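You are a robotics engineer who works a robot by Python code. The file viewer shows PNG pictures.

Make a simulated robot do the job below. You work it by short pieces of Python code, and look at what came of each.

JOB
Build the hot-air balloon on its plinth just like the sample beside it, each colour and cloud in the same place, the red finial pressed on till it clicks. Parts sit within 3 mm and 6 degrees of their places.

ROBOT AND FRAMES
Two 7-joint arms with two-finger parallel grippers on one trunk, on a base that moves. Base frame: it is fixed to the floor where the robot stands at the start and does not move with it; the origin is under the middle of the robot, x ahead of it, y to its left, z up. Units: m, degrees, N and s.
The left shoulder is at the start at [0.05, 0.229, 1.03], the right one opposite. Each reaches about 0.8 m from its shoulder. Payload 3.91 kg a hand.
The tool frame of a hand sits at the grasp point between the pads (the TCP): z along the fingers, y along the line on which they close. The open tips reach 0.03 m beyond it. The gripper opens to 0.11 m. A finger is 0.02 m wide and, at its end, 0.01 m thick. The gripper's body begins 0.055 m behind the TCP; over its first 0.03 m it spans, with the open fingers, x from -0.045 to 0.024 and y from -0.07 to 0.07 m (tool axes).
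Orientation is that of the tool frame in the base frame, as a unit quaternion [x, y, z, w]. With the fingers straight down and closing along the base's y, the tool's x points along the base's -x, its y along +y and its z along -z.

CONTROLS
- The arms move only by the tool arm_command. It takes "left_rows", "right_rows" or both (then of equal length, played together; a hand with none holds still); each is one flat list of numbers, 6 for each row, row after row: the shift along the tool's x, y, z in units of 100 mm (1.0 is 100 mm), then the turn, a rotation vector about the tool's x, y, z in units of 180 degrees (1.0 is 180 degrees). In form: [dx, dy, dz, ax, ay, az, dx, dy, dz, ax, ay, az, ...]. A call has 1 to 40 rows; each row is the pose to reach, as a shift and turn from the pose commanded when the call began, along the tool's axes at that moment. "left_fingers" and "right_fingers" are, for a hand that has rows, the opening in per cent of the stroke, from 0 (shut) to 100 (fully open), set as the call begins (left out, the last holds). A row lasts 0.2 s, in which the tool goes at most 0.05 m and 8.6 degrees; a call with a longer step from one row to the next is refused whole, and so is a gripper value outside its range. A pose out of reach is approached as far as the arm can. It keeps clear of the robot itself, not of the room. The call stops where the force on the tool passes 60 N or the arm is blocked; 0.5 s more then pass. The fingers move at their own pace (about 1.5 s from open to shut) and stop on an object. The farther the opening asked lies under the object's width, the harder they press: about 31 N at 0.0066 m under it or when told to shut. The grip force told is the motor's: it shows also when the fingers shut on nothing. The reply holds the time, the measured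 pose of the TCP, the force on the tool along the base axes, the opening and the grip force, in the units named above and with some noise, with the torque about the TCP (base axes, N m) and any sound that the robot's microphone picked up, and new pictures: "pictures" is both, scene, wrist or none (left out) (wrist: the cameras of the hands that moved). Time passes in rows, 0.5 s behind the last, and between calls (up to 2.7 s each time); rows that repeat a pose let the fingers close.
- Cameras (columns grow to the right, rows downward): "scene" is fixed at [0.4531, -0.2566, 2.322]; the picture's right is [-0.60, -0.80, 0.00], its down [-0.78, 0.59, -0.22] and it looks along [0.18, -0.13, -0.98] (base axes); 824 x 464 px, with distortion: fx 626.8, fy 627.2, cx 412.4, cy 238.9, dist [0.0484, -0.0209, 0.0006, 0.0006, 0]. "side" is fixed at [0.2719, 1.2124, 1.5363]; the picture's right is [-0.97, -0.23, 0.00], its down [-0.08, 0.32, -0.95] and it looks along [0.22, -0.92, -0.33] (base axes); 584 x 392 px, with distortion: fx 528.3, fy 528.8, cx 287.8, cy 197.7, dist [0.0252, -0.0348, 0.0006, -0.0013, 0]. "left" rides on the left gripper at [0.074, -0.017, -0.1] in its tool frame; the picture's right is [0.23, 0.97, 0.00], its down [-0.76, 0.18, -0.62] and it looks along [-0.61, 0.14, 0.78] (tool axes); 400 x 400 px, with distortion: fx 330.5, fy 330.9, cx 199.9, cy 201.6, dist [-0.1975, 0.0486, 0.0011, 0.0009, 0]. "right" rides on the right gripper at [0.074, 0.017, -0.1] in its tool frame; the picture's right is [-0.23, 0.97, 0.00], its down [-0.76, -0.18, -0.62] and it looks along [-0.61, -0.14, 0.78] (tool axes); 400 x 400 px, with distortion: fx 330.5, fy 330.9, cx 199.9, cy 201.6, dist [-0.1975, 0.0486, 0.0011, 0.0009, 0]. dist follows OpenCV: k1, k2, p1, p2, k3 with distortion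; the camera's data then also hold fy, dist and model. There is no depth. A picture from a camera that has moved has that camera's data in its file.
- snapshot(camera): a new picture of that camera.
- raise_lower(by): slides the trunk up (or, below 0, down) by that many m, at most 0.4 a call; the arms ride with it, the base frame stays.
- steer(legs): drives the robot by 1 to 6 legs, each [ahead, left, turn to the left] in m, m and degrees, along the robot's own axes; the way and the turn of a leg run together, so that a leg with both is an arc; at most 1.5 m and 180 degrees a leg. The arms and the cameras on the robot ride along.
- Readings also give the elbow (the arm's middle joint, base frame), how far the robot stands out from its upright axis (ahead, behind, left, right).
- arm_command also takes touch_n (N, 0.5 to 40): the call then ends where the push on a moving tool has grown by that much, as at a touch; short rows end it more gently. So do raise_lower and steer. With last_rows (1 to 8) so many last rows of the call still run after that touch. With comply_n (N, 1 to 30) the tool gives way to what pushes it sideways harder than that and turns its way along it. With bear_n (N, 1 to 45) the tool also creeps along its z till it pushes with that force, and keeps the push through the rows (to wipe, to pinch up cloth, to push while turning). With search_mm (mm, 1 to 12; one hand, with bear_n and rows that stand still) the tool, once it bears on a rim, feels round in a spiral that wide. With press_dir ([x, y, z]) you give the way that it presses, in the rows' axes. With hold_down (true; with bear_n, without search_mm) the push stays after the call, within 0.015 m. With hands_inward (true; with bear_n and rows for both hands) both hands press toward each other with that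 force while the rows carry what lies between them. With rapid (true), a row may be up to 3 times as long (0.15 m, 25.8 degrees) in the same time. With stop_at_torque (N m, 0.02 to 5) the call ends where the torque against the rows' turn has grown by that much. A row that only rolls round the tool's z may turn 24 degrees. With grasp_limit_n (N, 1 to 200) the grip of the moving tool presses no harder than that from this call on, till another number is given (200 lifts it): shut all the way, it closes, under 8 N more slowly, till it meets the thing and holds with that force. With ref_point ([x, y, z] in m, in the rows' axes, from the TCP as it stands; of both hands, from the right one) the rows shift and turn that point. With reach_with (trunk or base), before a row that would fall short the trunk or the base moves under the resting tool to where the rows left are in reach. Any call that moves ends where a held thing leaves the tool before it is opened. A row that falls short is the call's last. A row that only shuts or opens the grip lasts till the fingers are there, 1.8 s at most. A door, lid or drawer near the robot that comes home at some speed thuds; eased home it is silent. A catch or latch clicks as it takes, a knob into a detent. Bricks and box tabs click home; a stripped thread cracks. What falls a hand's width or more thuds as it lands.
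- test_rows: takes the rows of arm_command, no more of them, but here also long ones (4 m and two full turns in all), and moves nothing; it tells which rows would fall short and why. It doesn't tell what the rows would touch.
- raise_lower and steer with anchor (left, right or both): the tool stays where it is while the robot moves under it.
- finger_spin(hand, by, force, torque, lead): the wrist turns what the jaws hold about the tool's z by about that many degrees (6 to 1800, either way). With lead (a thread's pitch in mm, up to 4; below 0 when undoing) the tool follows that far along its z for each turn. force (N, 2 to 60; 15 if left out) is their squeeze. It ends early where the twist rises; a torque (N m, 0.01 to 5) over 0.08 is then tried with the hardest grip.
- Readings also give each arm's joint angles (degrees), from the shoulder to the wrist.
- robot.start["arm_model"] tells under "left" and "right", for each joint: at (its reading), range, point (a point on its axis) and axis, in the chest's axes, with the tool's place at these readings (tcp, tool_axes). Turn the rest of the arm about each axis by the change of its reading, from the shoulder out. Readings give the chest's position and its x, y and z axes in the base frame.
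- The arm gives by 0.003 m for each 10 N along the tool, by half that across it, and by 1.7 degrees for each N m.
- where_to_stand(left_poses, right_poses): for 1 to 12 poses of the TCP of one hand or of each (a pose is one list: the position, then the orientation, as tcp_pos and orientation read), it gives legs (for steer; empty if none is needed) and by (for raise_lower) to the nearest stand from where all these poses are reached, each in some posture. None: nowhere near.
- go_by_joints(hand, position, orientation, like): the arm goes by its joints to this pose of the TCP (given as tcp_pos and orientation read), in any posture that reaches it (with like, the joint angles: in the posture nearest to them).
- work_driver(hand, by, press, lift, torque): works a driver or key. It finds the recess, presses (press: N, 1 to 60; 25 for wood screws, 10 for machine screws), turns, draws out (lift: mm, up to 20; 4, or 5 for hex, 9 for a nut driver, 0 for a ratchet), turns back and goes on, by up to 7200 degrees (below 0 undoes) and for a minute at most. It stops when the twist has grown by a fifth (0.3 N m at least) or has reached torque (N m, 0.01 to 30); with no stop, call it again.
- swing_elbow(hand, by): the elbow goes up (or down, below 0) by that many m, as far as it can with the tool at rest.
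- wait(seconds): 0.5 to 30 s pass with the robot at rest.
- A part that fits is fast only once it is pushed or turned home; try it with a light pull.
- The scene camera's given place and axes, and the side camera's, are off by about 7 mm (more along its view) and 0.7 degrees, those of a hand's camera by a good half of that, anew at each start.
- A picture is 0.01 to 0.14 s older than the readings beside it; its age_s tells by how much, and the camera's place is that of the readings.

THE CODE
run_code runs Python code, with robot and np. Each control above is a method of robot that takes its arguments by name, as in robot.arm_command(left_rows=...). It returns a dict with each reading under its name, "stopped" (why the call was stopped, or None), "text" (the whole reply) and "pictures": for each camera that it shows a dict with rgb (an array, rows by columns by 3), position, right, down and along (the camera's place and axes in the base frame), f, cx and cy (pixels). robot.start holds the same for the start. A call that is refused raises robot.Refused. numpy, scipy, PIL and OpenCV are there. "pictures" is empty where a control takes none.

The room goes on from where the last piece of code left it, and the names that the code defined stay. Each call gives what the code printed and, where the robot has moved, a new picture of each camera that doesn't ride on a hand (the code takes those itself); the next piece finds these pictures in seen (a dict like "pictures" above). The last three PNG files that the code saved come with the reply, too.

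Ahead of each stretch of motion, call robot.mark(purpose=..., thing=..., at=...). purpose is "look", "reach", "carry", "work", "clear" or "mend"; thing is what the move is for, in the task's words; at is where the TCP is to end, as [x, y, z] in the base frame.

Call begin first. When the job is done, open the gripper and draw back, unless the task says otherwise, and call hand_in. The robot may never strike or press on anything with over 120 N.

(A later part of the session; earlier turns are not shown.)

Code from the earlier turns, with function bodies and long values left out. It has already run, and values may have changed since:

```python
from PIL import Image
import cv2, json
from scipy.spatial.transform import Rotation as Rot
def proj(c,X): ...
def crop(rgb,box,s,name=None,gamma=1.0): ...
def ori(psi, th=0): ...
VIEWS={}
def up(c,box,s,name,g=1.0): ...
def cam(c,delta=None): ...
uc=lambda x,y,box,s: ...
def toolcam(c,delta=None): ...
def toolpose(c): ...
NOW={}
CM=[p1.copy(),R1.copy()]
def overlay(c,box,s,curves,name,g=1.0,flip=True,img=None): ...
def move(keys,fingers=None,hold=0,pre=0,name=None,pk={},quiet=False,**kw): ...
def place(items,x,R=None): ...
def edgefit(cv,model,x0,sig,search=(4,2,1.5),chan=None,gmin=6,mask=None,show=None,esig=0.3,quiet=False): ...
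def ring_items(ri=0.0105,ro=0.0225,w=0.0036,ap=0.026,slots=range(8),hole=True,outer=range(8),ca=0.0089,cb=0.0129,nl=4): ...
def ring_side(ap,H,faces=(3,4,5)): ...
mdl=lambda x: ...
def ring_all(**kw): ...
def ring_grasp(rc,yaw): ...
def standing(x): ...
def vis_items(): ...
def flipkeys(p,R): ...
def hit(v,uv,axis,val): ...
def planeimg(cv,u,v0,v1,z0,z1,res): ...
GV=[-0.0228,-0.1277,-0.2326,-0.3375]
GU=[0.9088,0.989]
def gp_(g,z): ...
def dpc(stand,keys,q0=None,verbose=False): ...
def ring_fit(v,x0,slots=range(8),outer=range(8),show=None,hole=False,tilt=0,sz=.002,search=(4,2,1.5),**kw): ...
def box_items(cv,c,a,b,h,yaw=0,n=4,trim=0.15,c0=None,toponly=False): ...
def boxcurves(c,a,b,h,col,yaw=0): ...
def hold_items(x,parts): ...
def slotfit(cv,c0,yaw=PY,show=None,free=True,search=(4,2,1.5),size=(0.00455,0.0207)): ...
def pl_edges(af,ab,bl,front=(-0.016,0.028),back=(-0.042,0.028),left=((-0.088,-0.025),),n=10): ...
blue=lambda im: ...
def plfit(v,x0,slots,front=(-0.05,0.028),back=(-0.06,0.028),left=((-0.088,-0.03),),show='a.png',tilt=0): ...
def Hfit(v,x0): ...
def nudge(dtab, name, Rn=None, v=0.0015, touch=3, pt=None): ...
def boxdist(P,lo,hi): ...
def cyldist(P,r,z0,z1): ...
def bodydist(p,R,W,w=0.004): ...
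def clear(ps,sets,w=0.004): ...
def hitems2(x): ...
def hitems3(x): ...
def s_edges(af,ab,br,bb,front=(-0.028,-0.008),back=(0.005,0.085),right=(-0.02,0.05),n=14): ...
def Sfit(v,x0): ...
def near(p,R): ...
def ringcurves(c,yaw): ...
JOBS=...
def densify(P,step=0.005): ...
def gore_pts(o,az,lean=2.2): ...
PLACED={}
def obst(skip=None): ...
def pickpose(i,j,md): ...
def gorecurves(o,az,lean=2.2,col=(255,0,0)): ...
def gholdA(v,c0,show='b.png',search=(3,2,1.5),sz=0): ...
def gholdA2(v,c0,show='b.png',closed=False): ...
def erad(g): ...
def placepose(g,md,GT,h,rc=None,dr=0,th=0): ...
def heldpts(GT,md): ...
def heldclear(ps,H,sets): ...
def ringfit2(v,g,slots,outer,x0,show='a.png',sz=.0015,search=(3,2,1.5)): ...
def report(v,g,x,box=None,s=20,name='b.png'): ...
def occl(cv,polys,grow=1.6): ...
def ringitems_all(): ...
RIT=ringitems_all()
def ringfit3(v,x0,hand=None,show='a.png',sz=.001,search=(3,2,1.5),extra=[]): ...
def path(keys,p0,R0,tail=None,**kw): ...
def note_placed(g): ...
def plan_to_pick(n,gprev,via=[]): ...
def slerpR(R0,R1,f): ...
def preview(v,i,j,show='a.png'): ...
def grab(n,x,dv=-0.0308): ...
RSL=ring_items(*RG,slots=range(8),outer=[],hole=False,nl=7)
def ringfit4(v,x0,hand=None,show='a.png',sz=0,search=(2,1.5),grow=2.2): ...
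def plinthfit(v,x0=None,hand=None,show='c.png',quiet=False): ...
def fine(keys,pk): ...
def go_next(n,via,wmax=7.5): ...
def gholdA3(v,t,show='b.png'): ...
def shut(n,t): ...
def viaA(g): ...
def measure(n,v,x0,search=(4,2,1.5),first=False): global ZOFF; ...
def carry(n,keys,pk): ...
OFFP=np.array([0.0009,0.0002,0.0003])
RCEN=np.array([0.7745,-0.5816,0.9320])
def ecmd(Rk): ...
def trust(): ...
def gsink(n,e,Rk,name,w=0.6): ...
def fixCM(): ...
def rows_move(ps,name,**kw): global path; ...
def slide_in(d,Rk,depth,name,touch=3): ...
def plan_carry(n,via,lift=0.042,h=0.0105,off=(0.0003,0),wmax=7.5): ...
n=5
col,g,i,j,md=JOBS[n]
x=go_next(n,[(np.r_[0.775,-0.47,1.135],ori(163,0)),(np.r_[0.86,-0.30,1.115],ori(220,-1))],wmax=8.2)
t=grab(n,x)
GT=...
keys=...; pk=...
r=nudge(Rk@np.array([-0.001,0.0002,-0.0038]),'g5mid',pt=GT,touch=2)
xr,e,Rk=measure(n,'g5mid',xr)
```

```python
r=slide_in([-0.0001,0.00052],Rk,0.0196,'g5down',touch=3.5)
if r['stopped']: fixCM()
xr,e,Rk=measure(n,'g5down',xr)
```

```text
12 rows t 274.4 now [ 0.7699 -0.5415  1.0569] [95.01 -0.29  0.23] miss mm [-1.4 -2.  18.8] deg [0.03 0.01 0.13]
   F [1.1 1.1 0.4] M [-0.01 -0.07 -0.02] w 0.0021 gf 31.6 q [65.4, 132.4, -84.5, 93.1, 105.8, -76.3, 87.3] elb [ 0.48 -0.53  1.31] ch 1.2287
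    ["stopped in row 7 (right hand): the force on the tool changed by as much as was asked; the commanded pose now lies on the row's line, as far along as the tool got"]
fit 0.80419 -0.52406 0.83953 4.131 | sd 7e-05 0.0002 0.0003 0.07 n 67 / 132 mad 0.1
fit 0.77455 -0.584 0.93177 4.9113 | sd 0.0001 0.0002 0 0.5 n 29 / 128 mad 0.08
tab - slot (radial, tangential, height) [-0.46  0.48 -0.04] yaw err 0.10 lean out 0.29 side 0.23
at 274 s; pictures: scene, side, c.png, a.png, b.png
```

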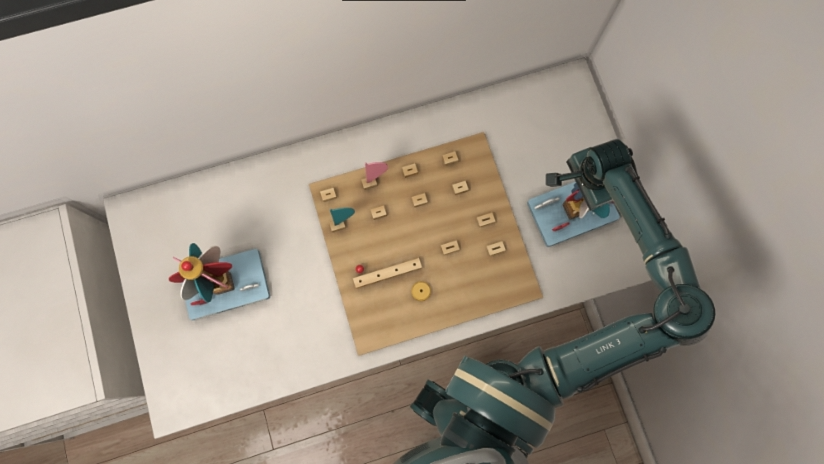

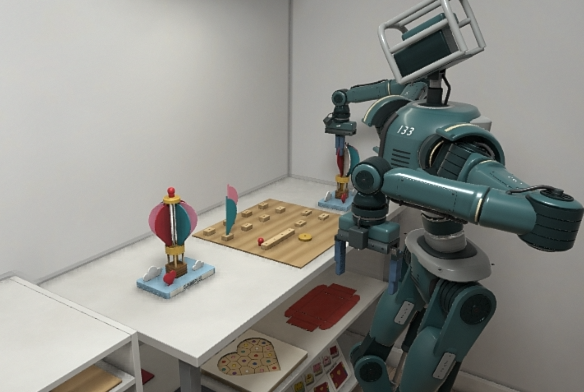

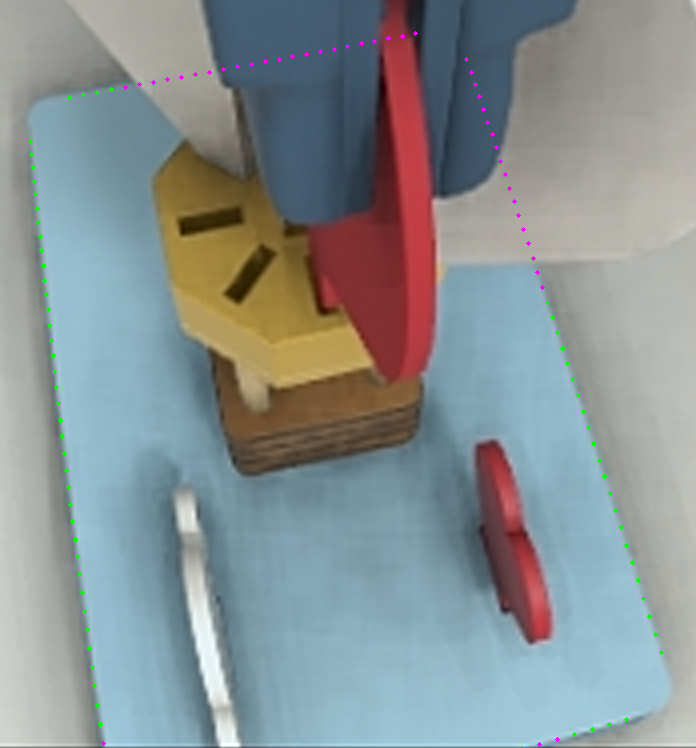

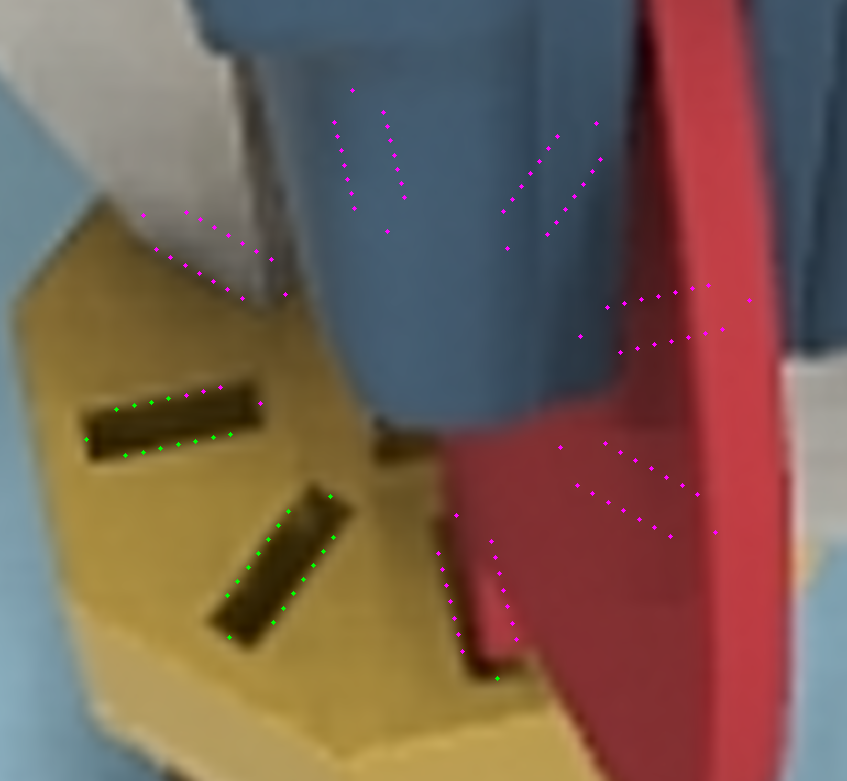

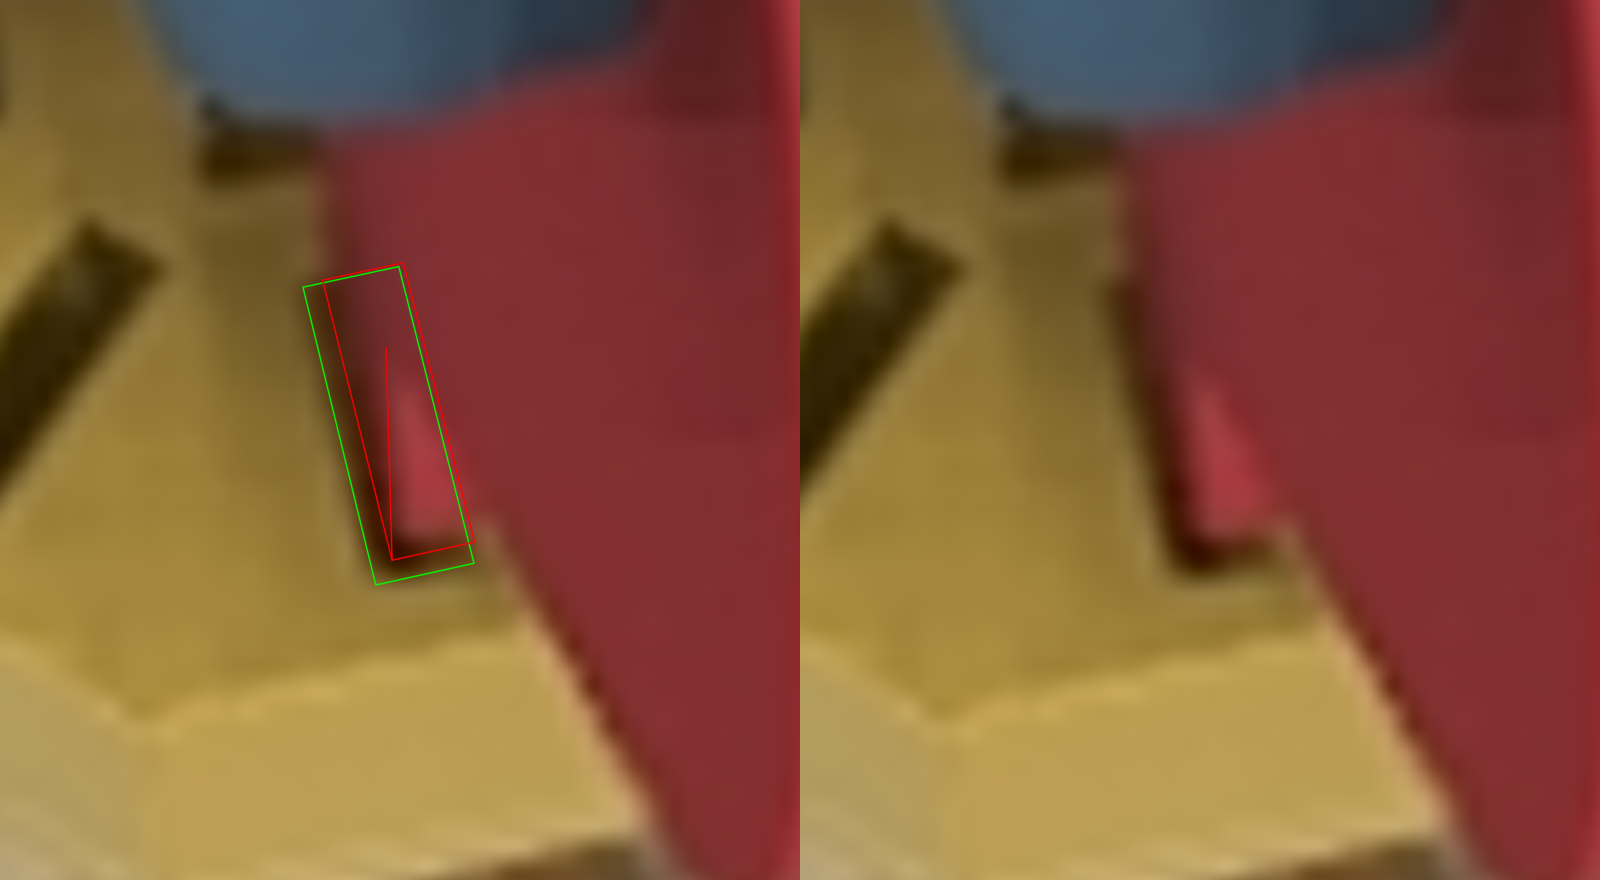

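```python
r=slide_in([0.0004,-0.00035],Rk,0.019,'g5down2',touch=3.5)
if r['stopped']: fixCM()
xr,e,Rk=measure(n,'g5down2',xr)
```

```text
12 rows t 276.2 now [ 0.7698 -0.5415  1.0569] [95.02 -0.3   0.23] miss mm [-0.4 -0.5 19. ] deg [-0.01 -0.    0.01]
   F [ 0.6 -0.5  1.2] M [-0.02 -0.02  0.01] w 0.0021 gf 30.6 q [65.3, 132.4, -84.5, 93.1, 105.8, -76.3, 87.3] elb [ 0.48 -0.53  1.31] ch 1.2287
    ["stopped in row 7 (right hand): the force on the tool changed by as much as was asked; the commanded pose now lies on the row's line, as far along as the tool got"]
fit 0.80418 -0.52408 0.83959 4.1183 | sd 7e-05 0.0002 0.0002 0.07 n 67 / 132 mad 0.08
fit 0.77459 -0.58402 0.93183 4.8264 | sd 0.0001 0.0001 0 0.5 n 31 / 128 mad 0.09
tab - slot (radial, tangential, height) [-0.52  0.63 -0.08] yaw err 0.19 lean out 0.30 side 0.23
at 276 s; pictures: scene, side, c.png, a.png, b.png
```

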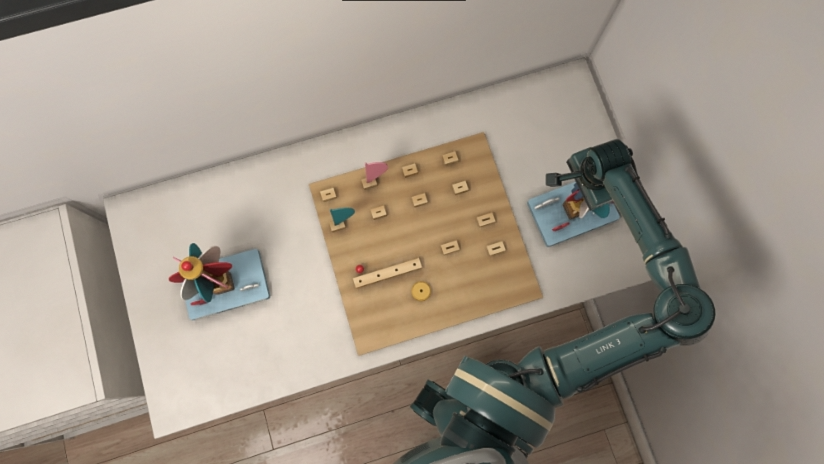

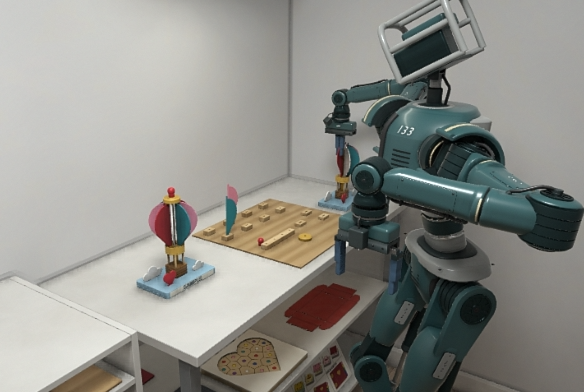

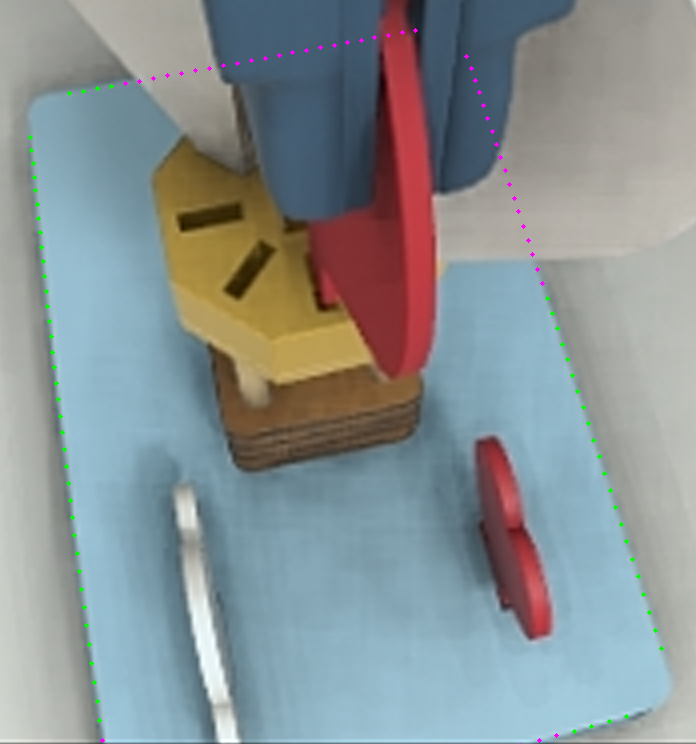

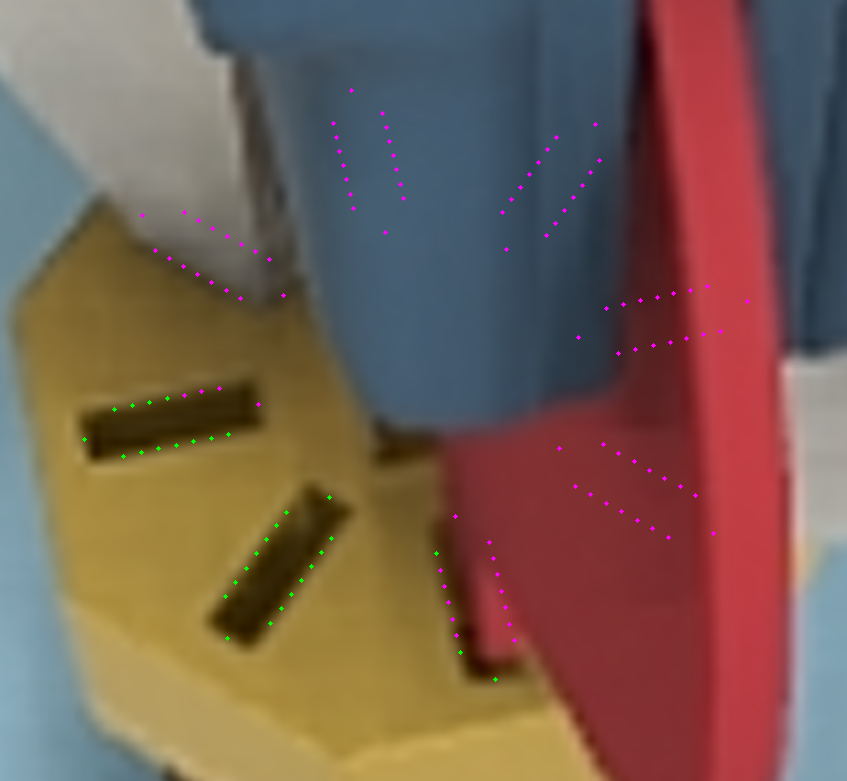

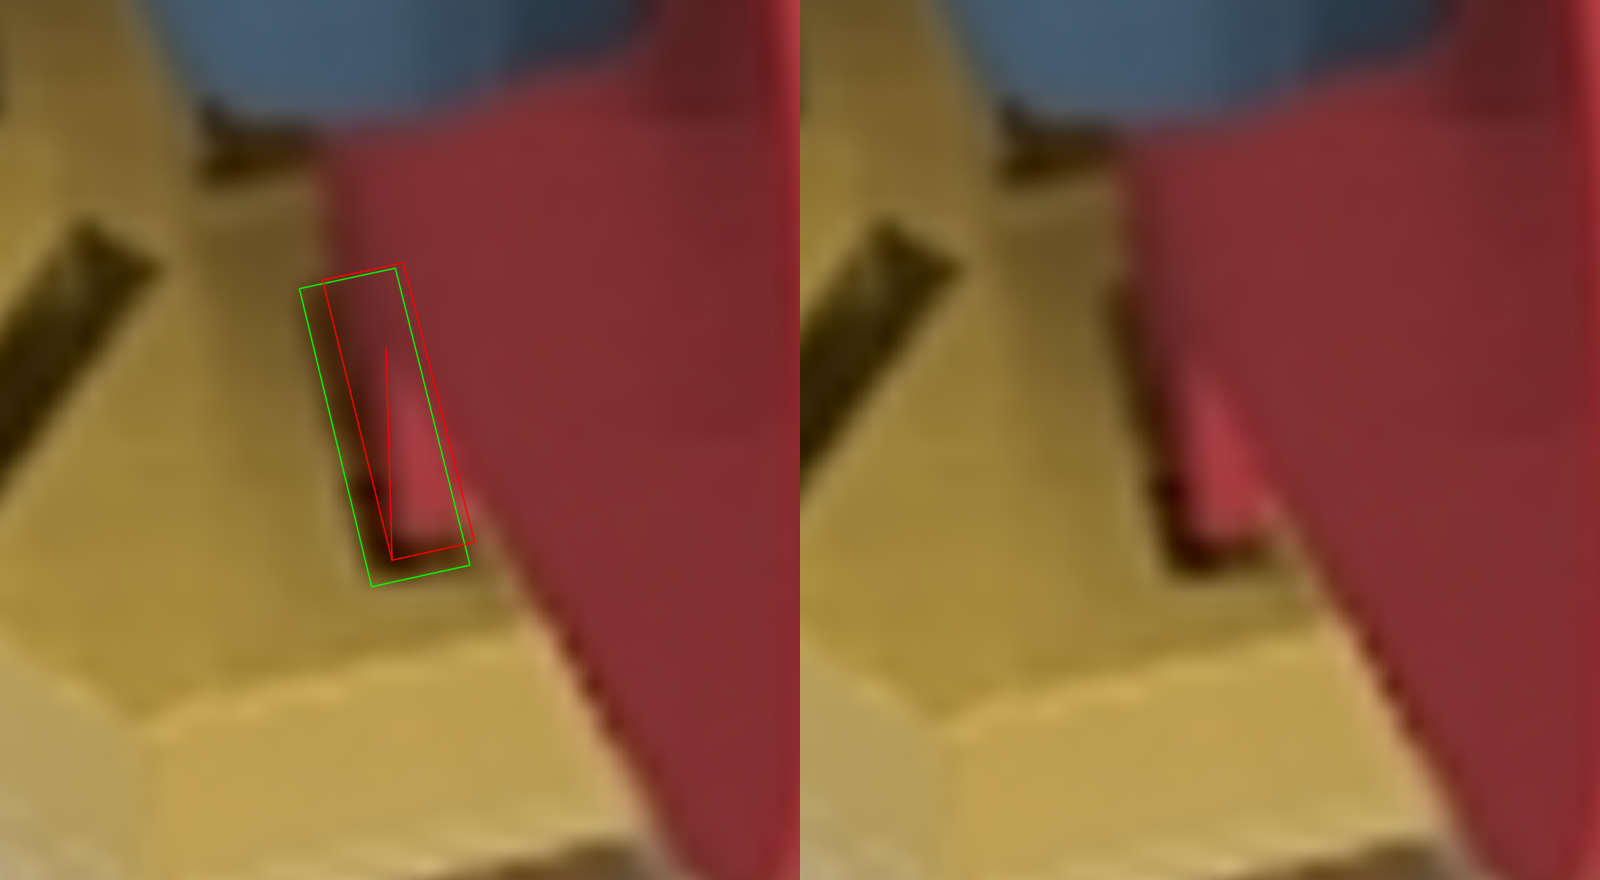

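```python
def hop_in(d,Rk,depth,name,touch=3.5,up_=0.0006):
    p,R=NOW['p'],NOW['R']; d=Rk@np.array([d[0],d[1],0])
    ps=[(p+d*f-[0,0,z],R) for f,z in((0.5,-up_),(1,-up_),(1,-up_/3),(1,0.0004),(1,0.001),(1,0.002))]+[(p+d-[0,0,z],R) for z in np.linspace(0.002,depth,8)[1:]]
    return rows_move(ps,name,touch_n=touch)
r=hop_in([0.00025,-0.00035],Rk,0.019,'g5down3')
if r['stopped']: fixCM()
xr,e,Rk=measure(n,'g5down3',xr)
```

```text
13 rows t 279.0 now [ 0.7716 -0.5388  1.0397] [94.86 -0.43  0.22] miss mm [1.5 2.5 1.8] deg [-0.13 -0.   -0.16]
   F [0.1 0.3 2.2] M [-0.05 -0.01 -0.02] w 0.0021 gf 30.8 q [65.9, 131.4, -87.4, 93.2, 105.0, -73.5, 87.7] elb [ 0.48 -0.53  1.31] ch 1.2289
fit 0.80464 -0.52235 0.8404 4.0472 | sd 6e-05 0.0001 0.0002 0.06 n 74 / 132 mad 0.08
fit 0.77552 -0.58234 0.93264 4.5925 | sd 0.0001 0.0002 0 0.8 n 27 / 128 mad 0.1
tab - slot (radial, tangential, height) [  0.19  -0.19 -18.05] yaw err 0.27 lean out 0.43 side 0.23
at 279 s; pictures: scene, side, c.png, a.png, b.png
```

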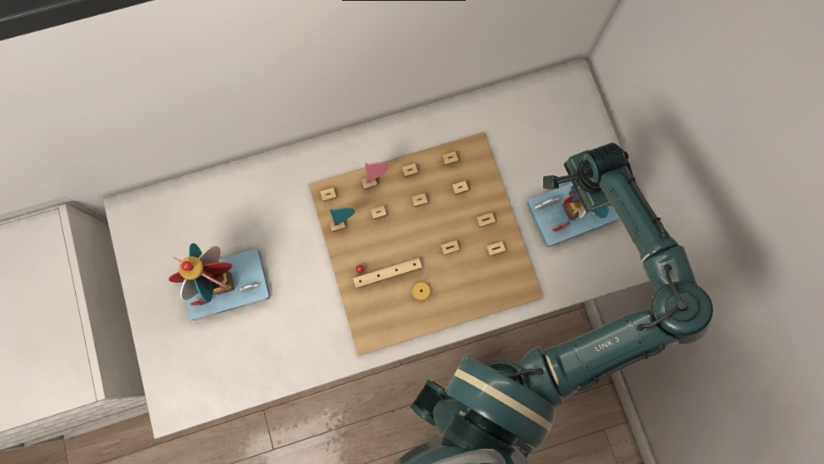

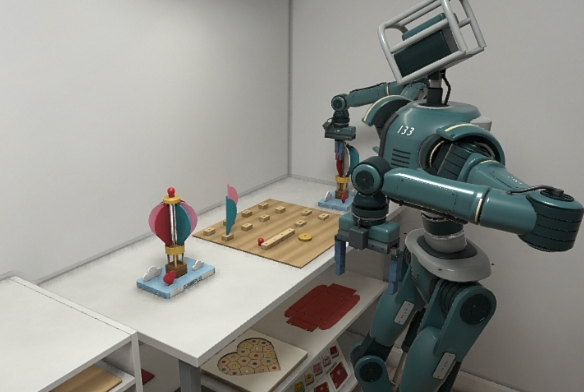

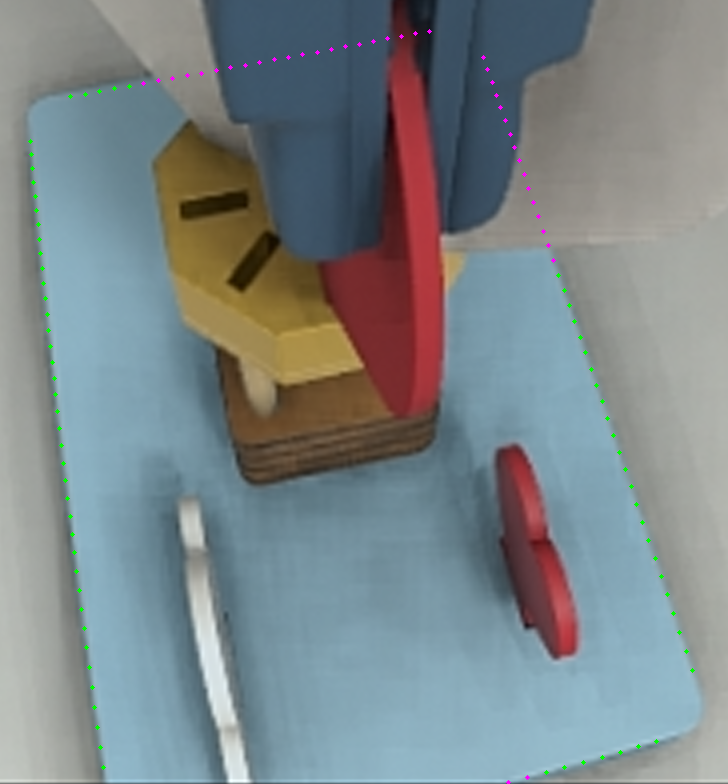

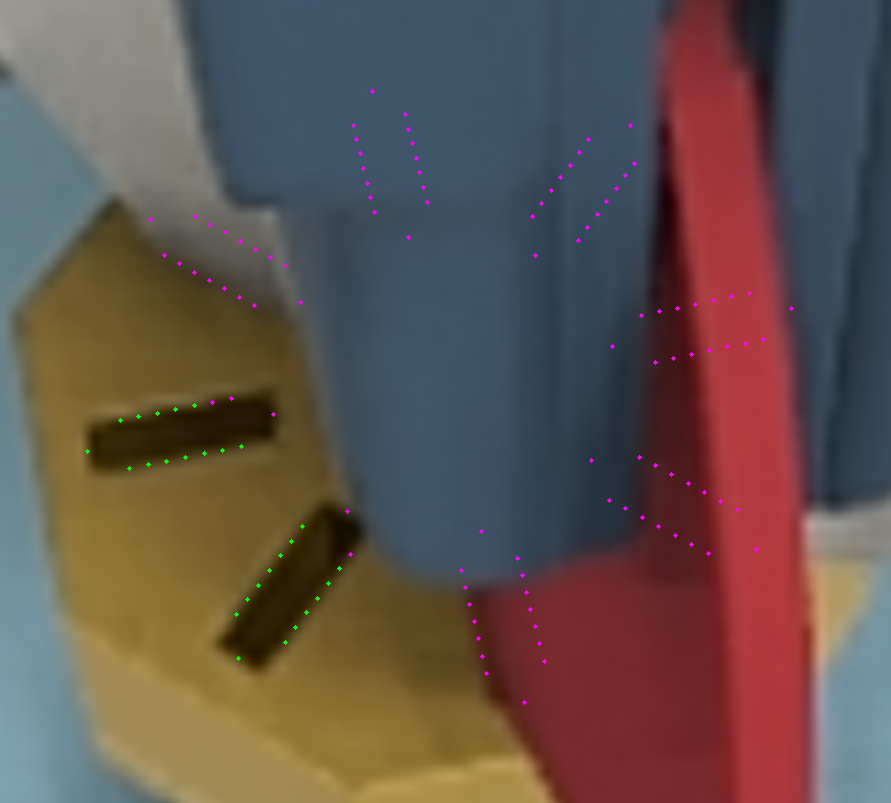

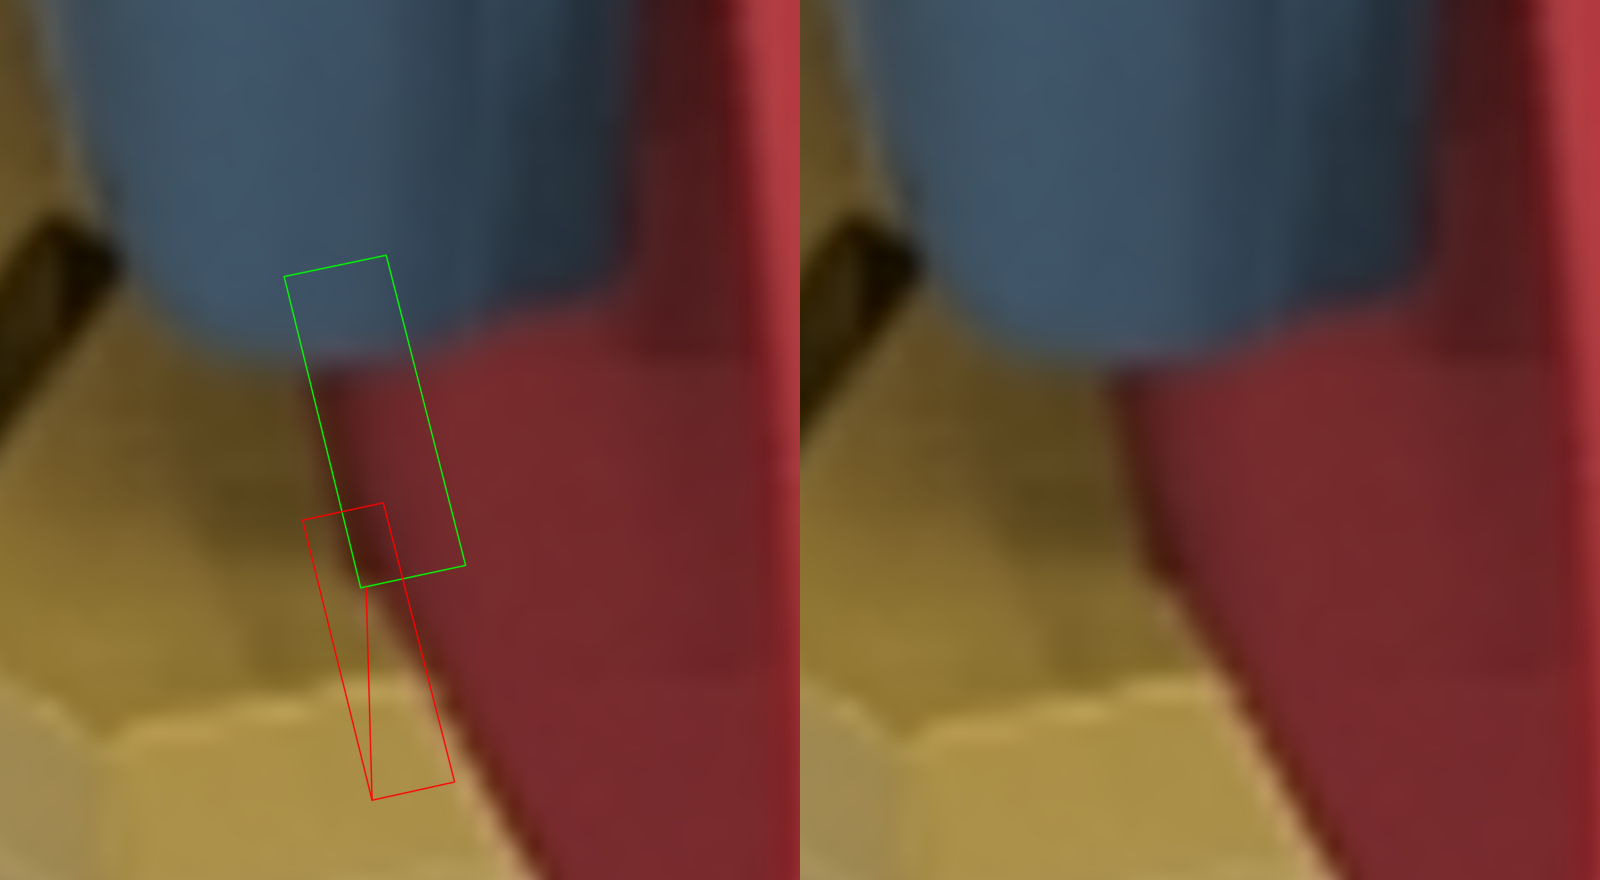

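```python
RYAW=4.7
def gholdB(v,c0,show='b.png',search=(3,2,1.5),sz=0):
    parts=[((-11,17,0),(11,17,0),10),((12,15,0),(12,-15,0),10),((4,-17,0),(11,-17,0),5),((-12,16,0),(-12,8,0),4)]
    x=edgefit(cam(v),lambda x:hold_items(x,parts),c0,[.002,.002,sz],search=search,gmin=2,show=(show,None))
    p,R=toolpose(v); print('holder in tool',R.T@(x-p)*1000); return x
def previewB(v,i,j,show='a.png'):
    hc=np.array([GU[i],GV[j]+0.001,0.8425]); x=gholdB(v,hc); print('holder off',np.round((x-hc)*1000,1)); bx=(130,0,280,220)
    o=overlay(cam(v),bx,4,boxcurves(x,.024,.034,.016,(255,0,0))+gorecurves([x[0],x[1]+0.0059,0.8266],270,col=(0,255,0)),None)
    Image.fromarray(np.hstack([o,crop(VIEWS[v]['rgb'],bx,4)[::-1,::-1]])).save(show); return x
n=6; col,g,i,j,md=JOBS[n]
x=go_next(n,[(np.r_[0.795,-0.45,1.13],ori(94,0))])
```

```text
{'mast': (np.float64(37.8), 'fing', 0), 'ring': (np.float64(128.6), 'fing', 0), 'gores': (np.float64(17.8), 'fing', 81), 'placed': (np.float64(12.5), 'fing', 0), 'wall v': np.float64(-0.5842)}
reach True worst 0.012514168559260151 19
1 rows t 279.7 now [ 0.7719 -0.5384  1.0363] [94.92 -0.58  0.22] miss mm [ 0.3  0.3 -3.4] deg [-0.14 -0.01  0.05]
   F [-0.1 -0.4 -0.2] M [ 0.02 -0.03  0.01] w 0.0161 gf 0.1 q [65.9, 131.4, -87.6, 93.4, 104.9, -73.3, 87.9] elb [ 0.48 -0.53  1.31] ch 1.2287
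19 rows t 283.8 now [ 0.9047 -0.0501  1.0157] [90.13  2.75 -0.16] miss mm [-4.1  2.5  2.7] deg [0.55 0.16 0.13]
   F [-1.3  0.3 -0.5] M [-0.01 -0.    0.  ] w 0.0161 gf 0.1 q [58.1, 53.9, -43.7, 79.2, 69.4, -102.5, 147.7] elb [ 0.73 -0.29  1.14] ch 1.2268
fit 0.90882 -0.022098 0.8425 | sd 7e-05 0.0001 0 n 29 / 29 mad 0.15
holder in tool [ 19.6581   4.6482 174.3558]
holder off [ 0.  -0.3  0. ]
at 284 s; pictures: scene, side, c.png, b.png, a.png
```

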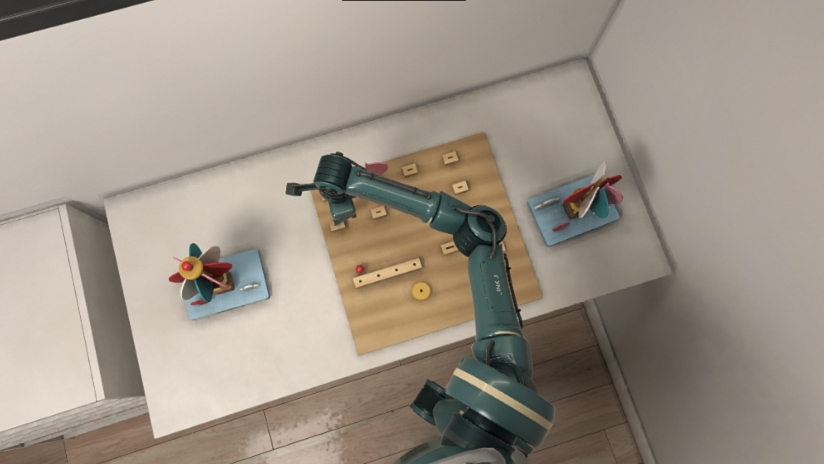

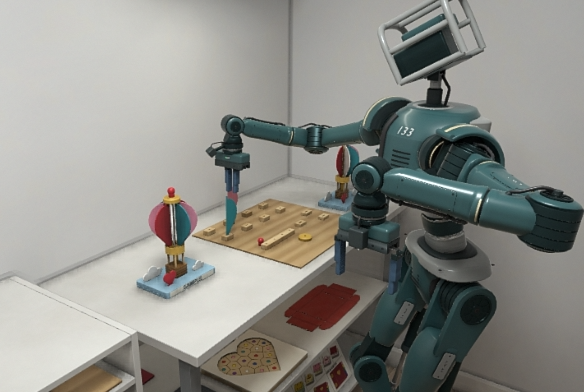

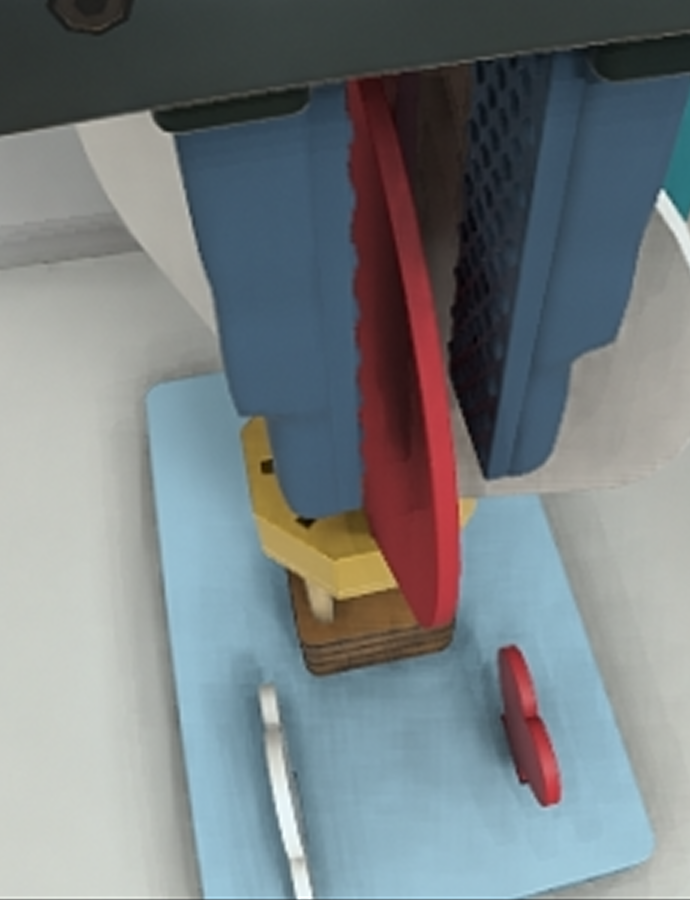

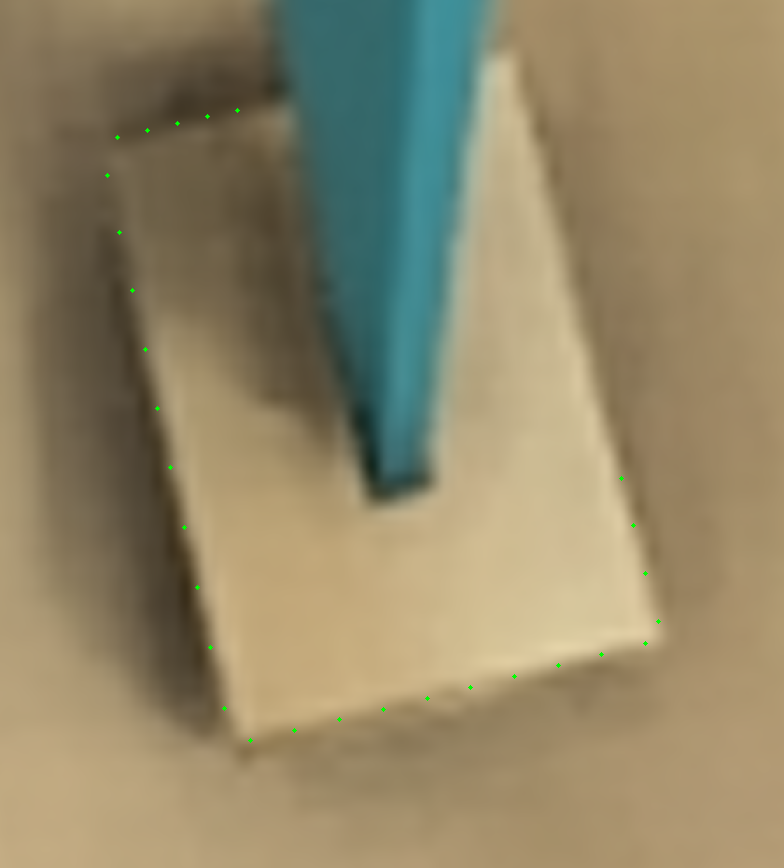

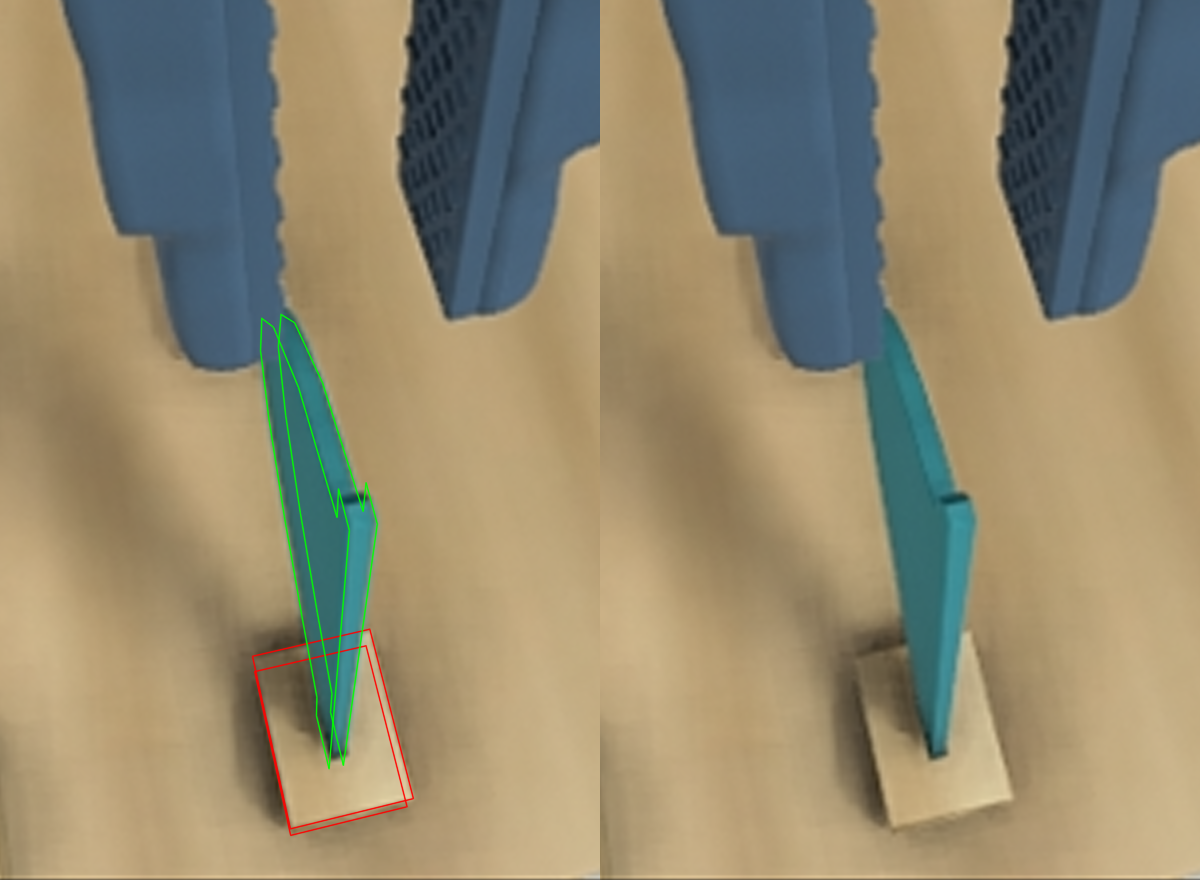

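```python
print('reported - commanded',np.round((NOW['p']-CM[0]-OFFP)*1000,1),np.round(Rot.from_matrix(NOW['R']@CM[1].T).as_rotvec(degrees=True),2))
def grab(n,x,dv=-0.0308):
    col,g,i,j,md=JOBS[n]; RGp=pickpose(i,j,md)[1]
    pg=np.r_[x[0],x[1]+dv,0.9490]
    r=move([(pg+[0,0,0.042],RGp),(pg,RGp)],name='g%dat'%n,pk=dict(vmax=0.008,ramp=1.5,blend=0.008),touch_n=2)
    if r['stopped']: return None
    p,R=toolpose('g%dat'%n); y=gholdB('g%dat'%n,x); t=R.T@(y-p)
    up(cam('g%dat'%n),(130,0,280,260),4,'a.png')
    return t
t=grab(n,x)
if t is not None and abs(t[1])<0.0025 and abs(t[0]-0.027)<0.004:
    GT=shut(n,t); print(NOW['p']-CM[0]-OFFP)
```

```text
reported - commanded [-0.4  2.1 -2.8] [-0.01 -0.1  -0.15]
10 rows t 287.0 now [ 0.9105 -0.056   0.9511] [90.19  2.1   0.22] miss mm [ 1.6 -3.1  2.1] deg [-0.1  -0.22  0.19]
   F [-0.4 -1.1  0. ] M [0.03 0.   0.01] w 0.0161 gf 0.0 q [51.6, 53.0, -44.7, 76.0, 66.5, -94.5, 145.2] elb [ 0.72 -0.3   1.11] ch 1.2268
fit 0.90943 -0.022437 0.8425 | sd 8e-05 7e-05 0 n 28 / 29 mad 0.22
holder in tool [ 29.5445  -1.3445 109.7499]
3 rows t 287.9 now [ 0.9103 -0.0564  0.9506] [90.32  2.25  0.01] miss mm [ 0.7 -0.4 -0.5] deg [0.15 0.21 0.14]
   F [-1.7  0.   0.2] M [0.02 0.06 0.  ] w 0.0022 gf 31.5 q [51.6, 52.9, -44.7, 75.9, 66.6, -94.6, 145.0] elb [ 0.72 -0.3   1.11] ch 1.2268
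fit 0.90954 -0.022626 0.8425 | sd 8e-05 7e-05 0 n 29 / 29 mad 0.22
holder in tool [ 29.4917  -0.5546 109.3184]
GT [ 29.1617   0.     125.3184]
[ 0.0021 -0.0014 -0.0012]
at 288 s; pictures: scene, side, a.png, b.png, c.png
```

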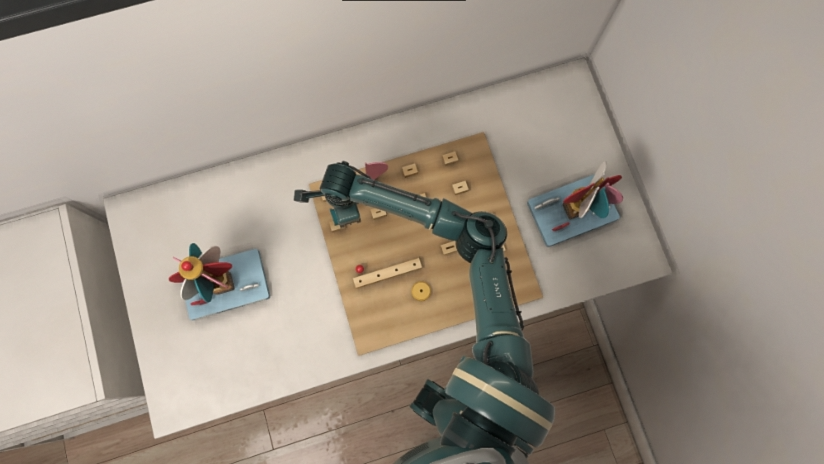

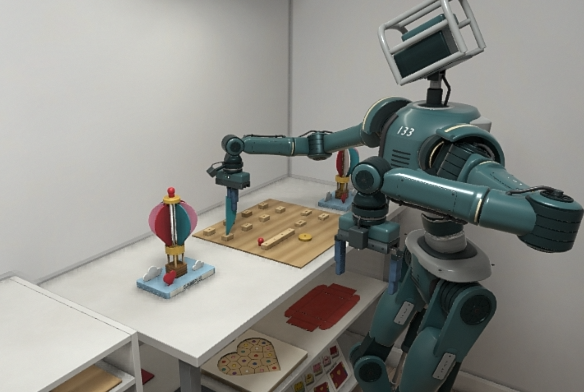

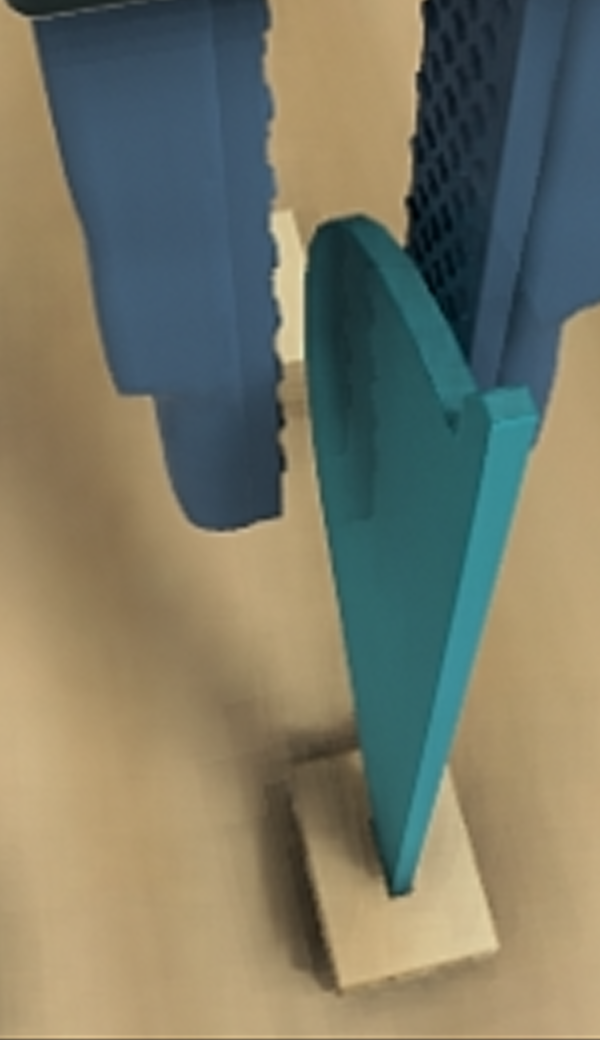

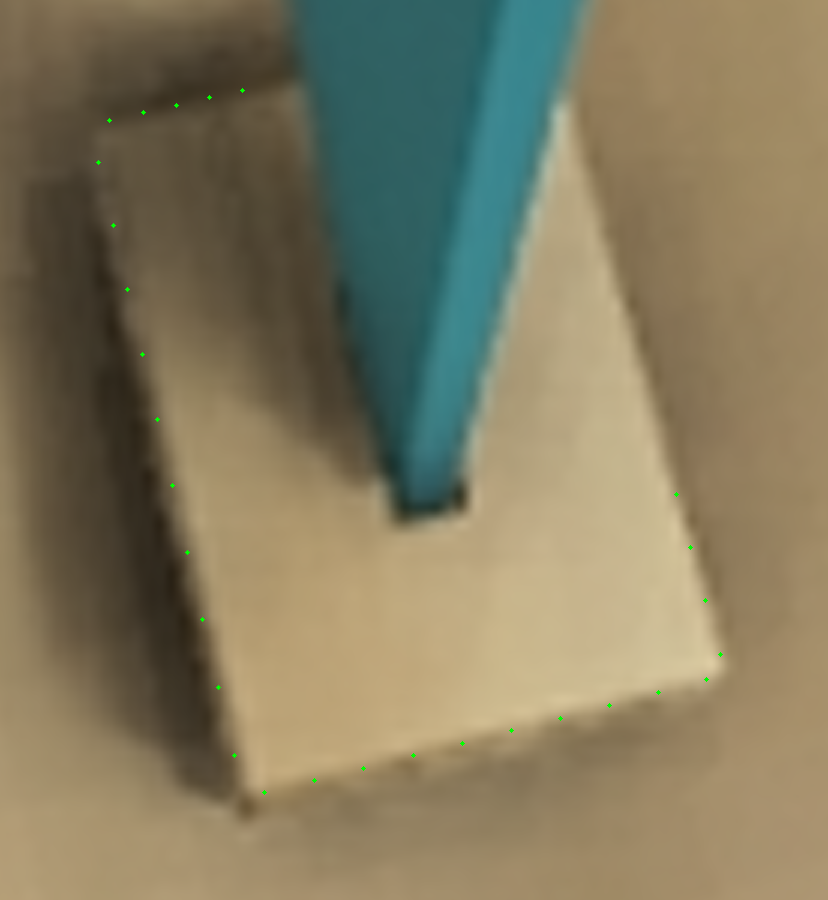

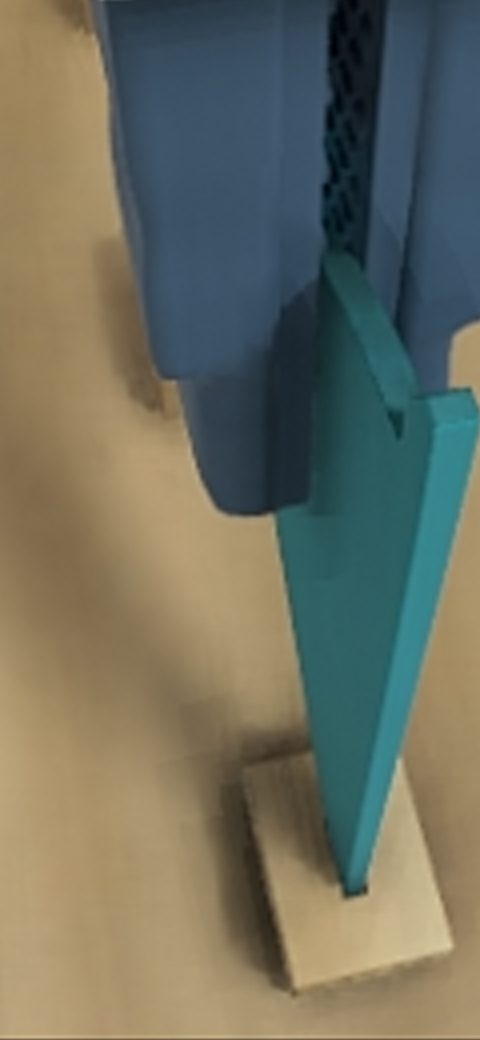

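```python
FING=np.array([uc(a,b,(170,80,270,180),9) for a,b in [(150,-900),(320,0),(355,135),(400,135),(470,420),(548,440),(830,380),(1000,350),(1300,-900)]])
MASTB=np.array([[RCEN[0]+r*np.cos(a),RCEN[1]+r*np.sin(a),z] for a in np.radians(np.arange(0,360,30)) for r,z in((.007,.932),(.0035,1.0815))])
def hull(cv,P): return cv2.convexHull(proj(cv,P).astype(np.float32))[:,0]
def handpolys(v):
    H=heldpts(GT,'B'); H=np.vstack([H+[0,s,0] for s in(-.0015,.0015)])
    return [FING,hull(toolcam(v),H),hull(cam(v),MASTB)]
def ringfitB(v,x0,sz=0,search=(2,1.5),show='a.png',outer=True):
    cv=cam(v); polys=handpolys(v)+[hull(cv,P) for P in PLACED.values()]
    it=RSL+(RIT[-8:] if outer else [])
    return edgefit(cv,lambda x:place(it,x),x0,[.003,.003,sz,1.0],search=search,gmin=6,mask=occl(cv,polys,1.5),show=(show,None))
CM[0][2]-=0.0008; trust()
def viaB(g,side): return (placepose(g,md,GT,0.026,dr=0.016)[0]+np.cross([0,0,1],erad(g))*side,placepose(g,md,GT,0)[1])
keys,pk=plan_carry(n,[(np.r_[0.885,-0.13,1.065],ori(100,1)),(np.r_[0.865,-0.37,1.088],ori(150,0)),(np.r_[0.853,-0.52,1.086],ori(182,0)),viaB(g,0.012)],off=(0.0003,0.0003),h=0.0108)
```

```text
{'mast': (np.float64(37.0), 'fing', 120), 'ring': (np.float64(99.7), 'fing', 140), 'gores': (np.float64(57.8), 'rail', 0), 'placed': (np.float64(15.4), 'fing', 140), 'wall v': np.float64(-0.6393)}
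held {'mast': (11.8, 122, 141), 'ring': (4.7, 140, 141), 'gores': (92.5, 22, 141), 'placed': (9.3, 129, 141)}
28 rows: every row is in reach
[[0.0, 0.0, 4.2], [0.0, 0.0, 17.0], [-0.5, -1.5, 38.0], [-6.0, -19.4, 60.6]] [[29.8, 52.6, 17.5], [19.3, 24.8, 15.9], [8.9, 7.2, 11.2], [1.5, 0.1, 4.0], [0.0, 0.0, 0.0], [0.0, 0.0, -2.0]]
at 288 s; pictures: scene, side
```

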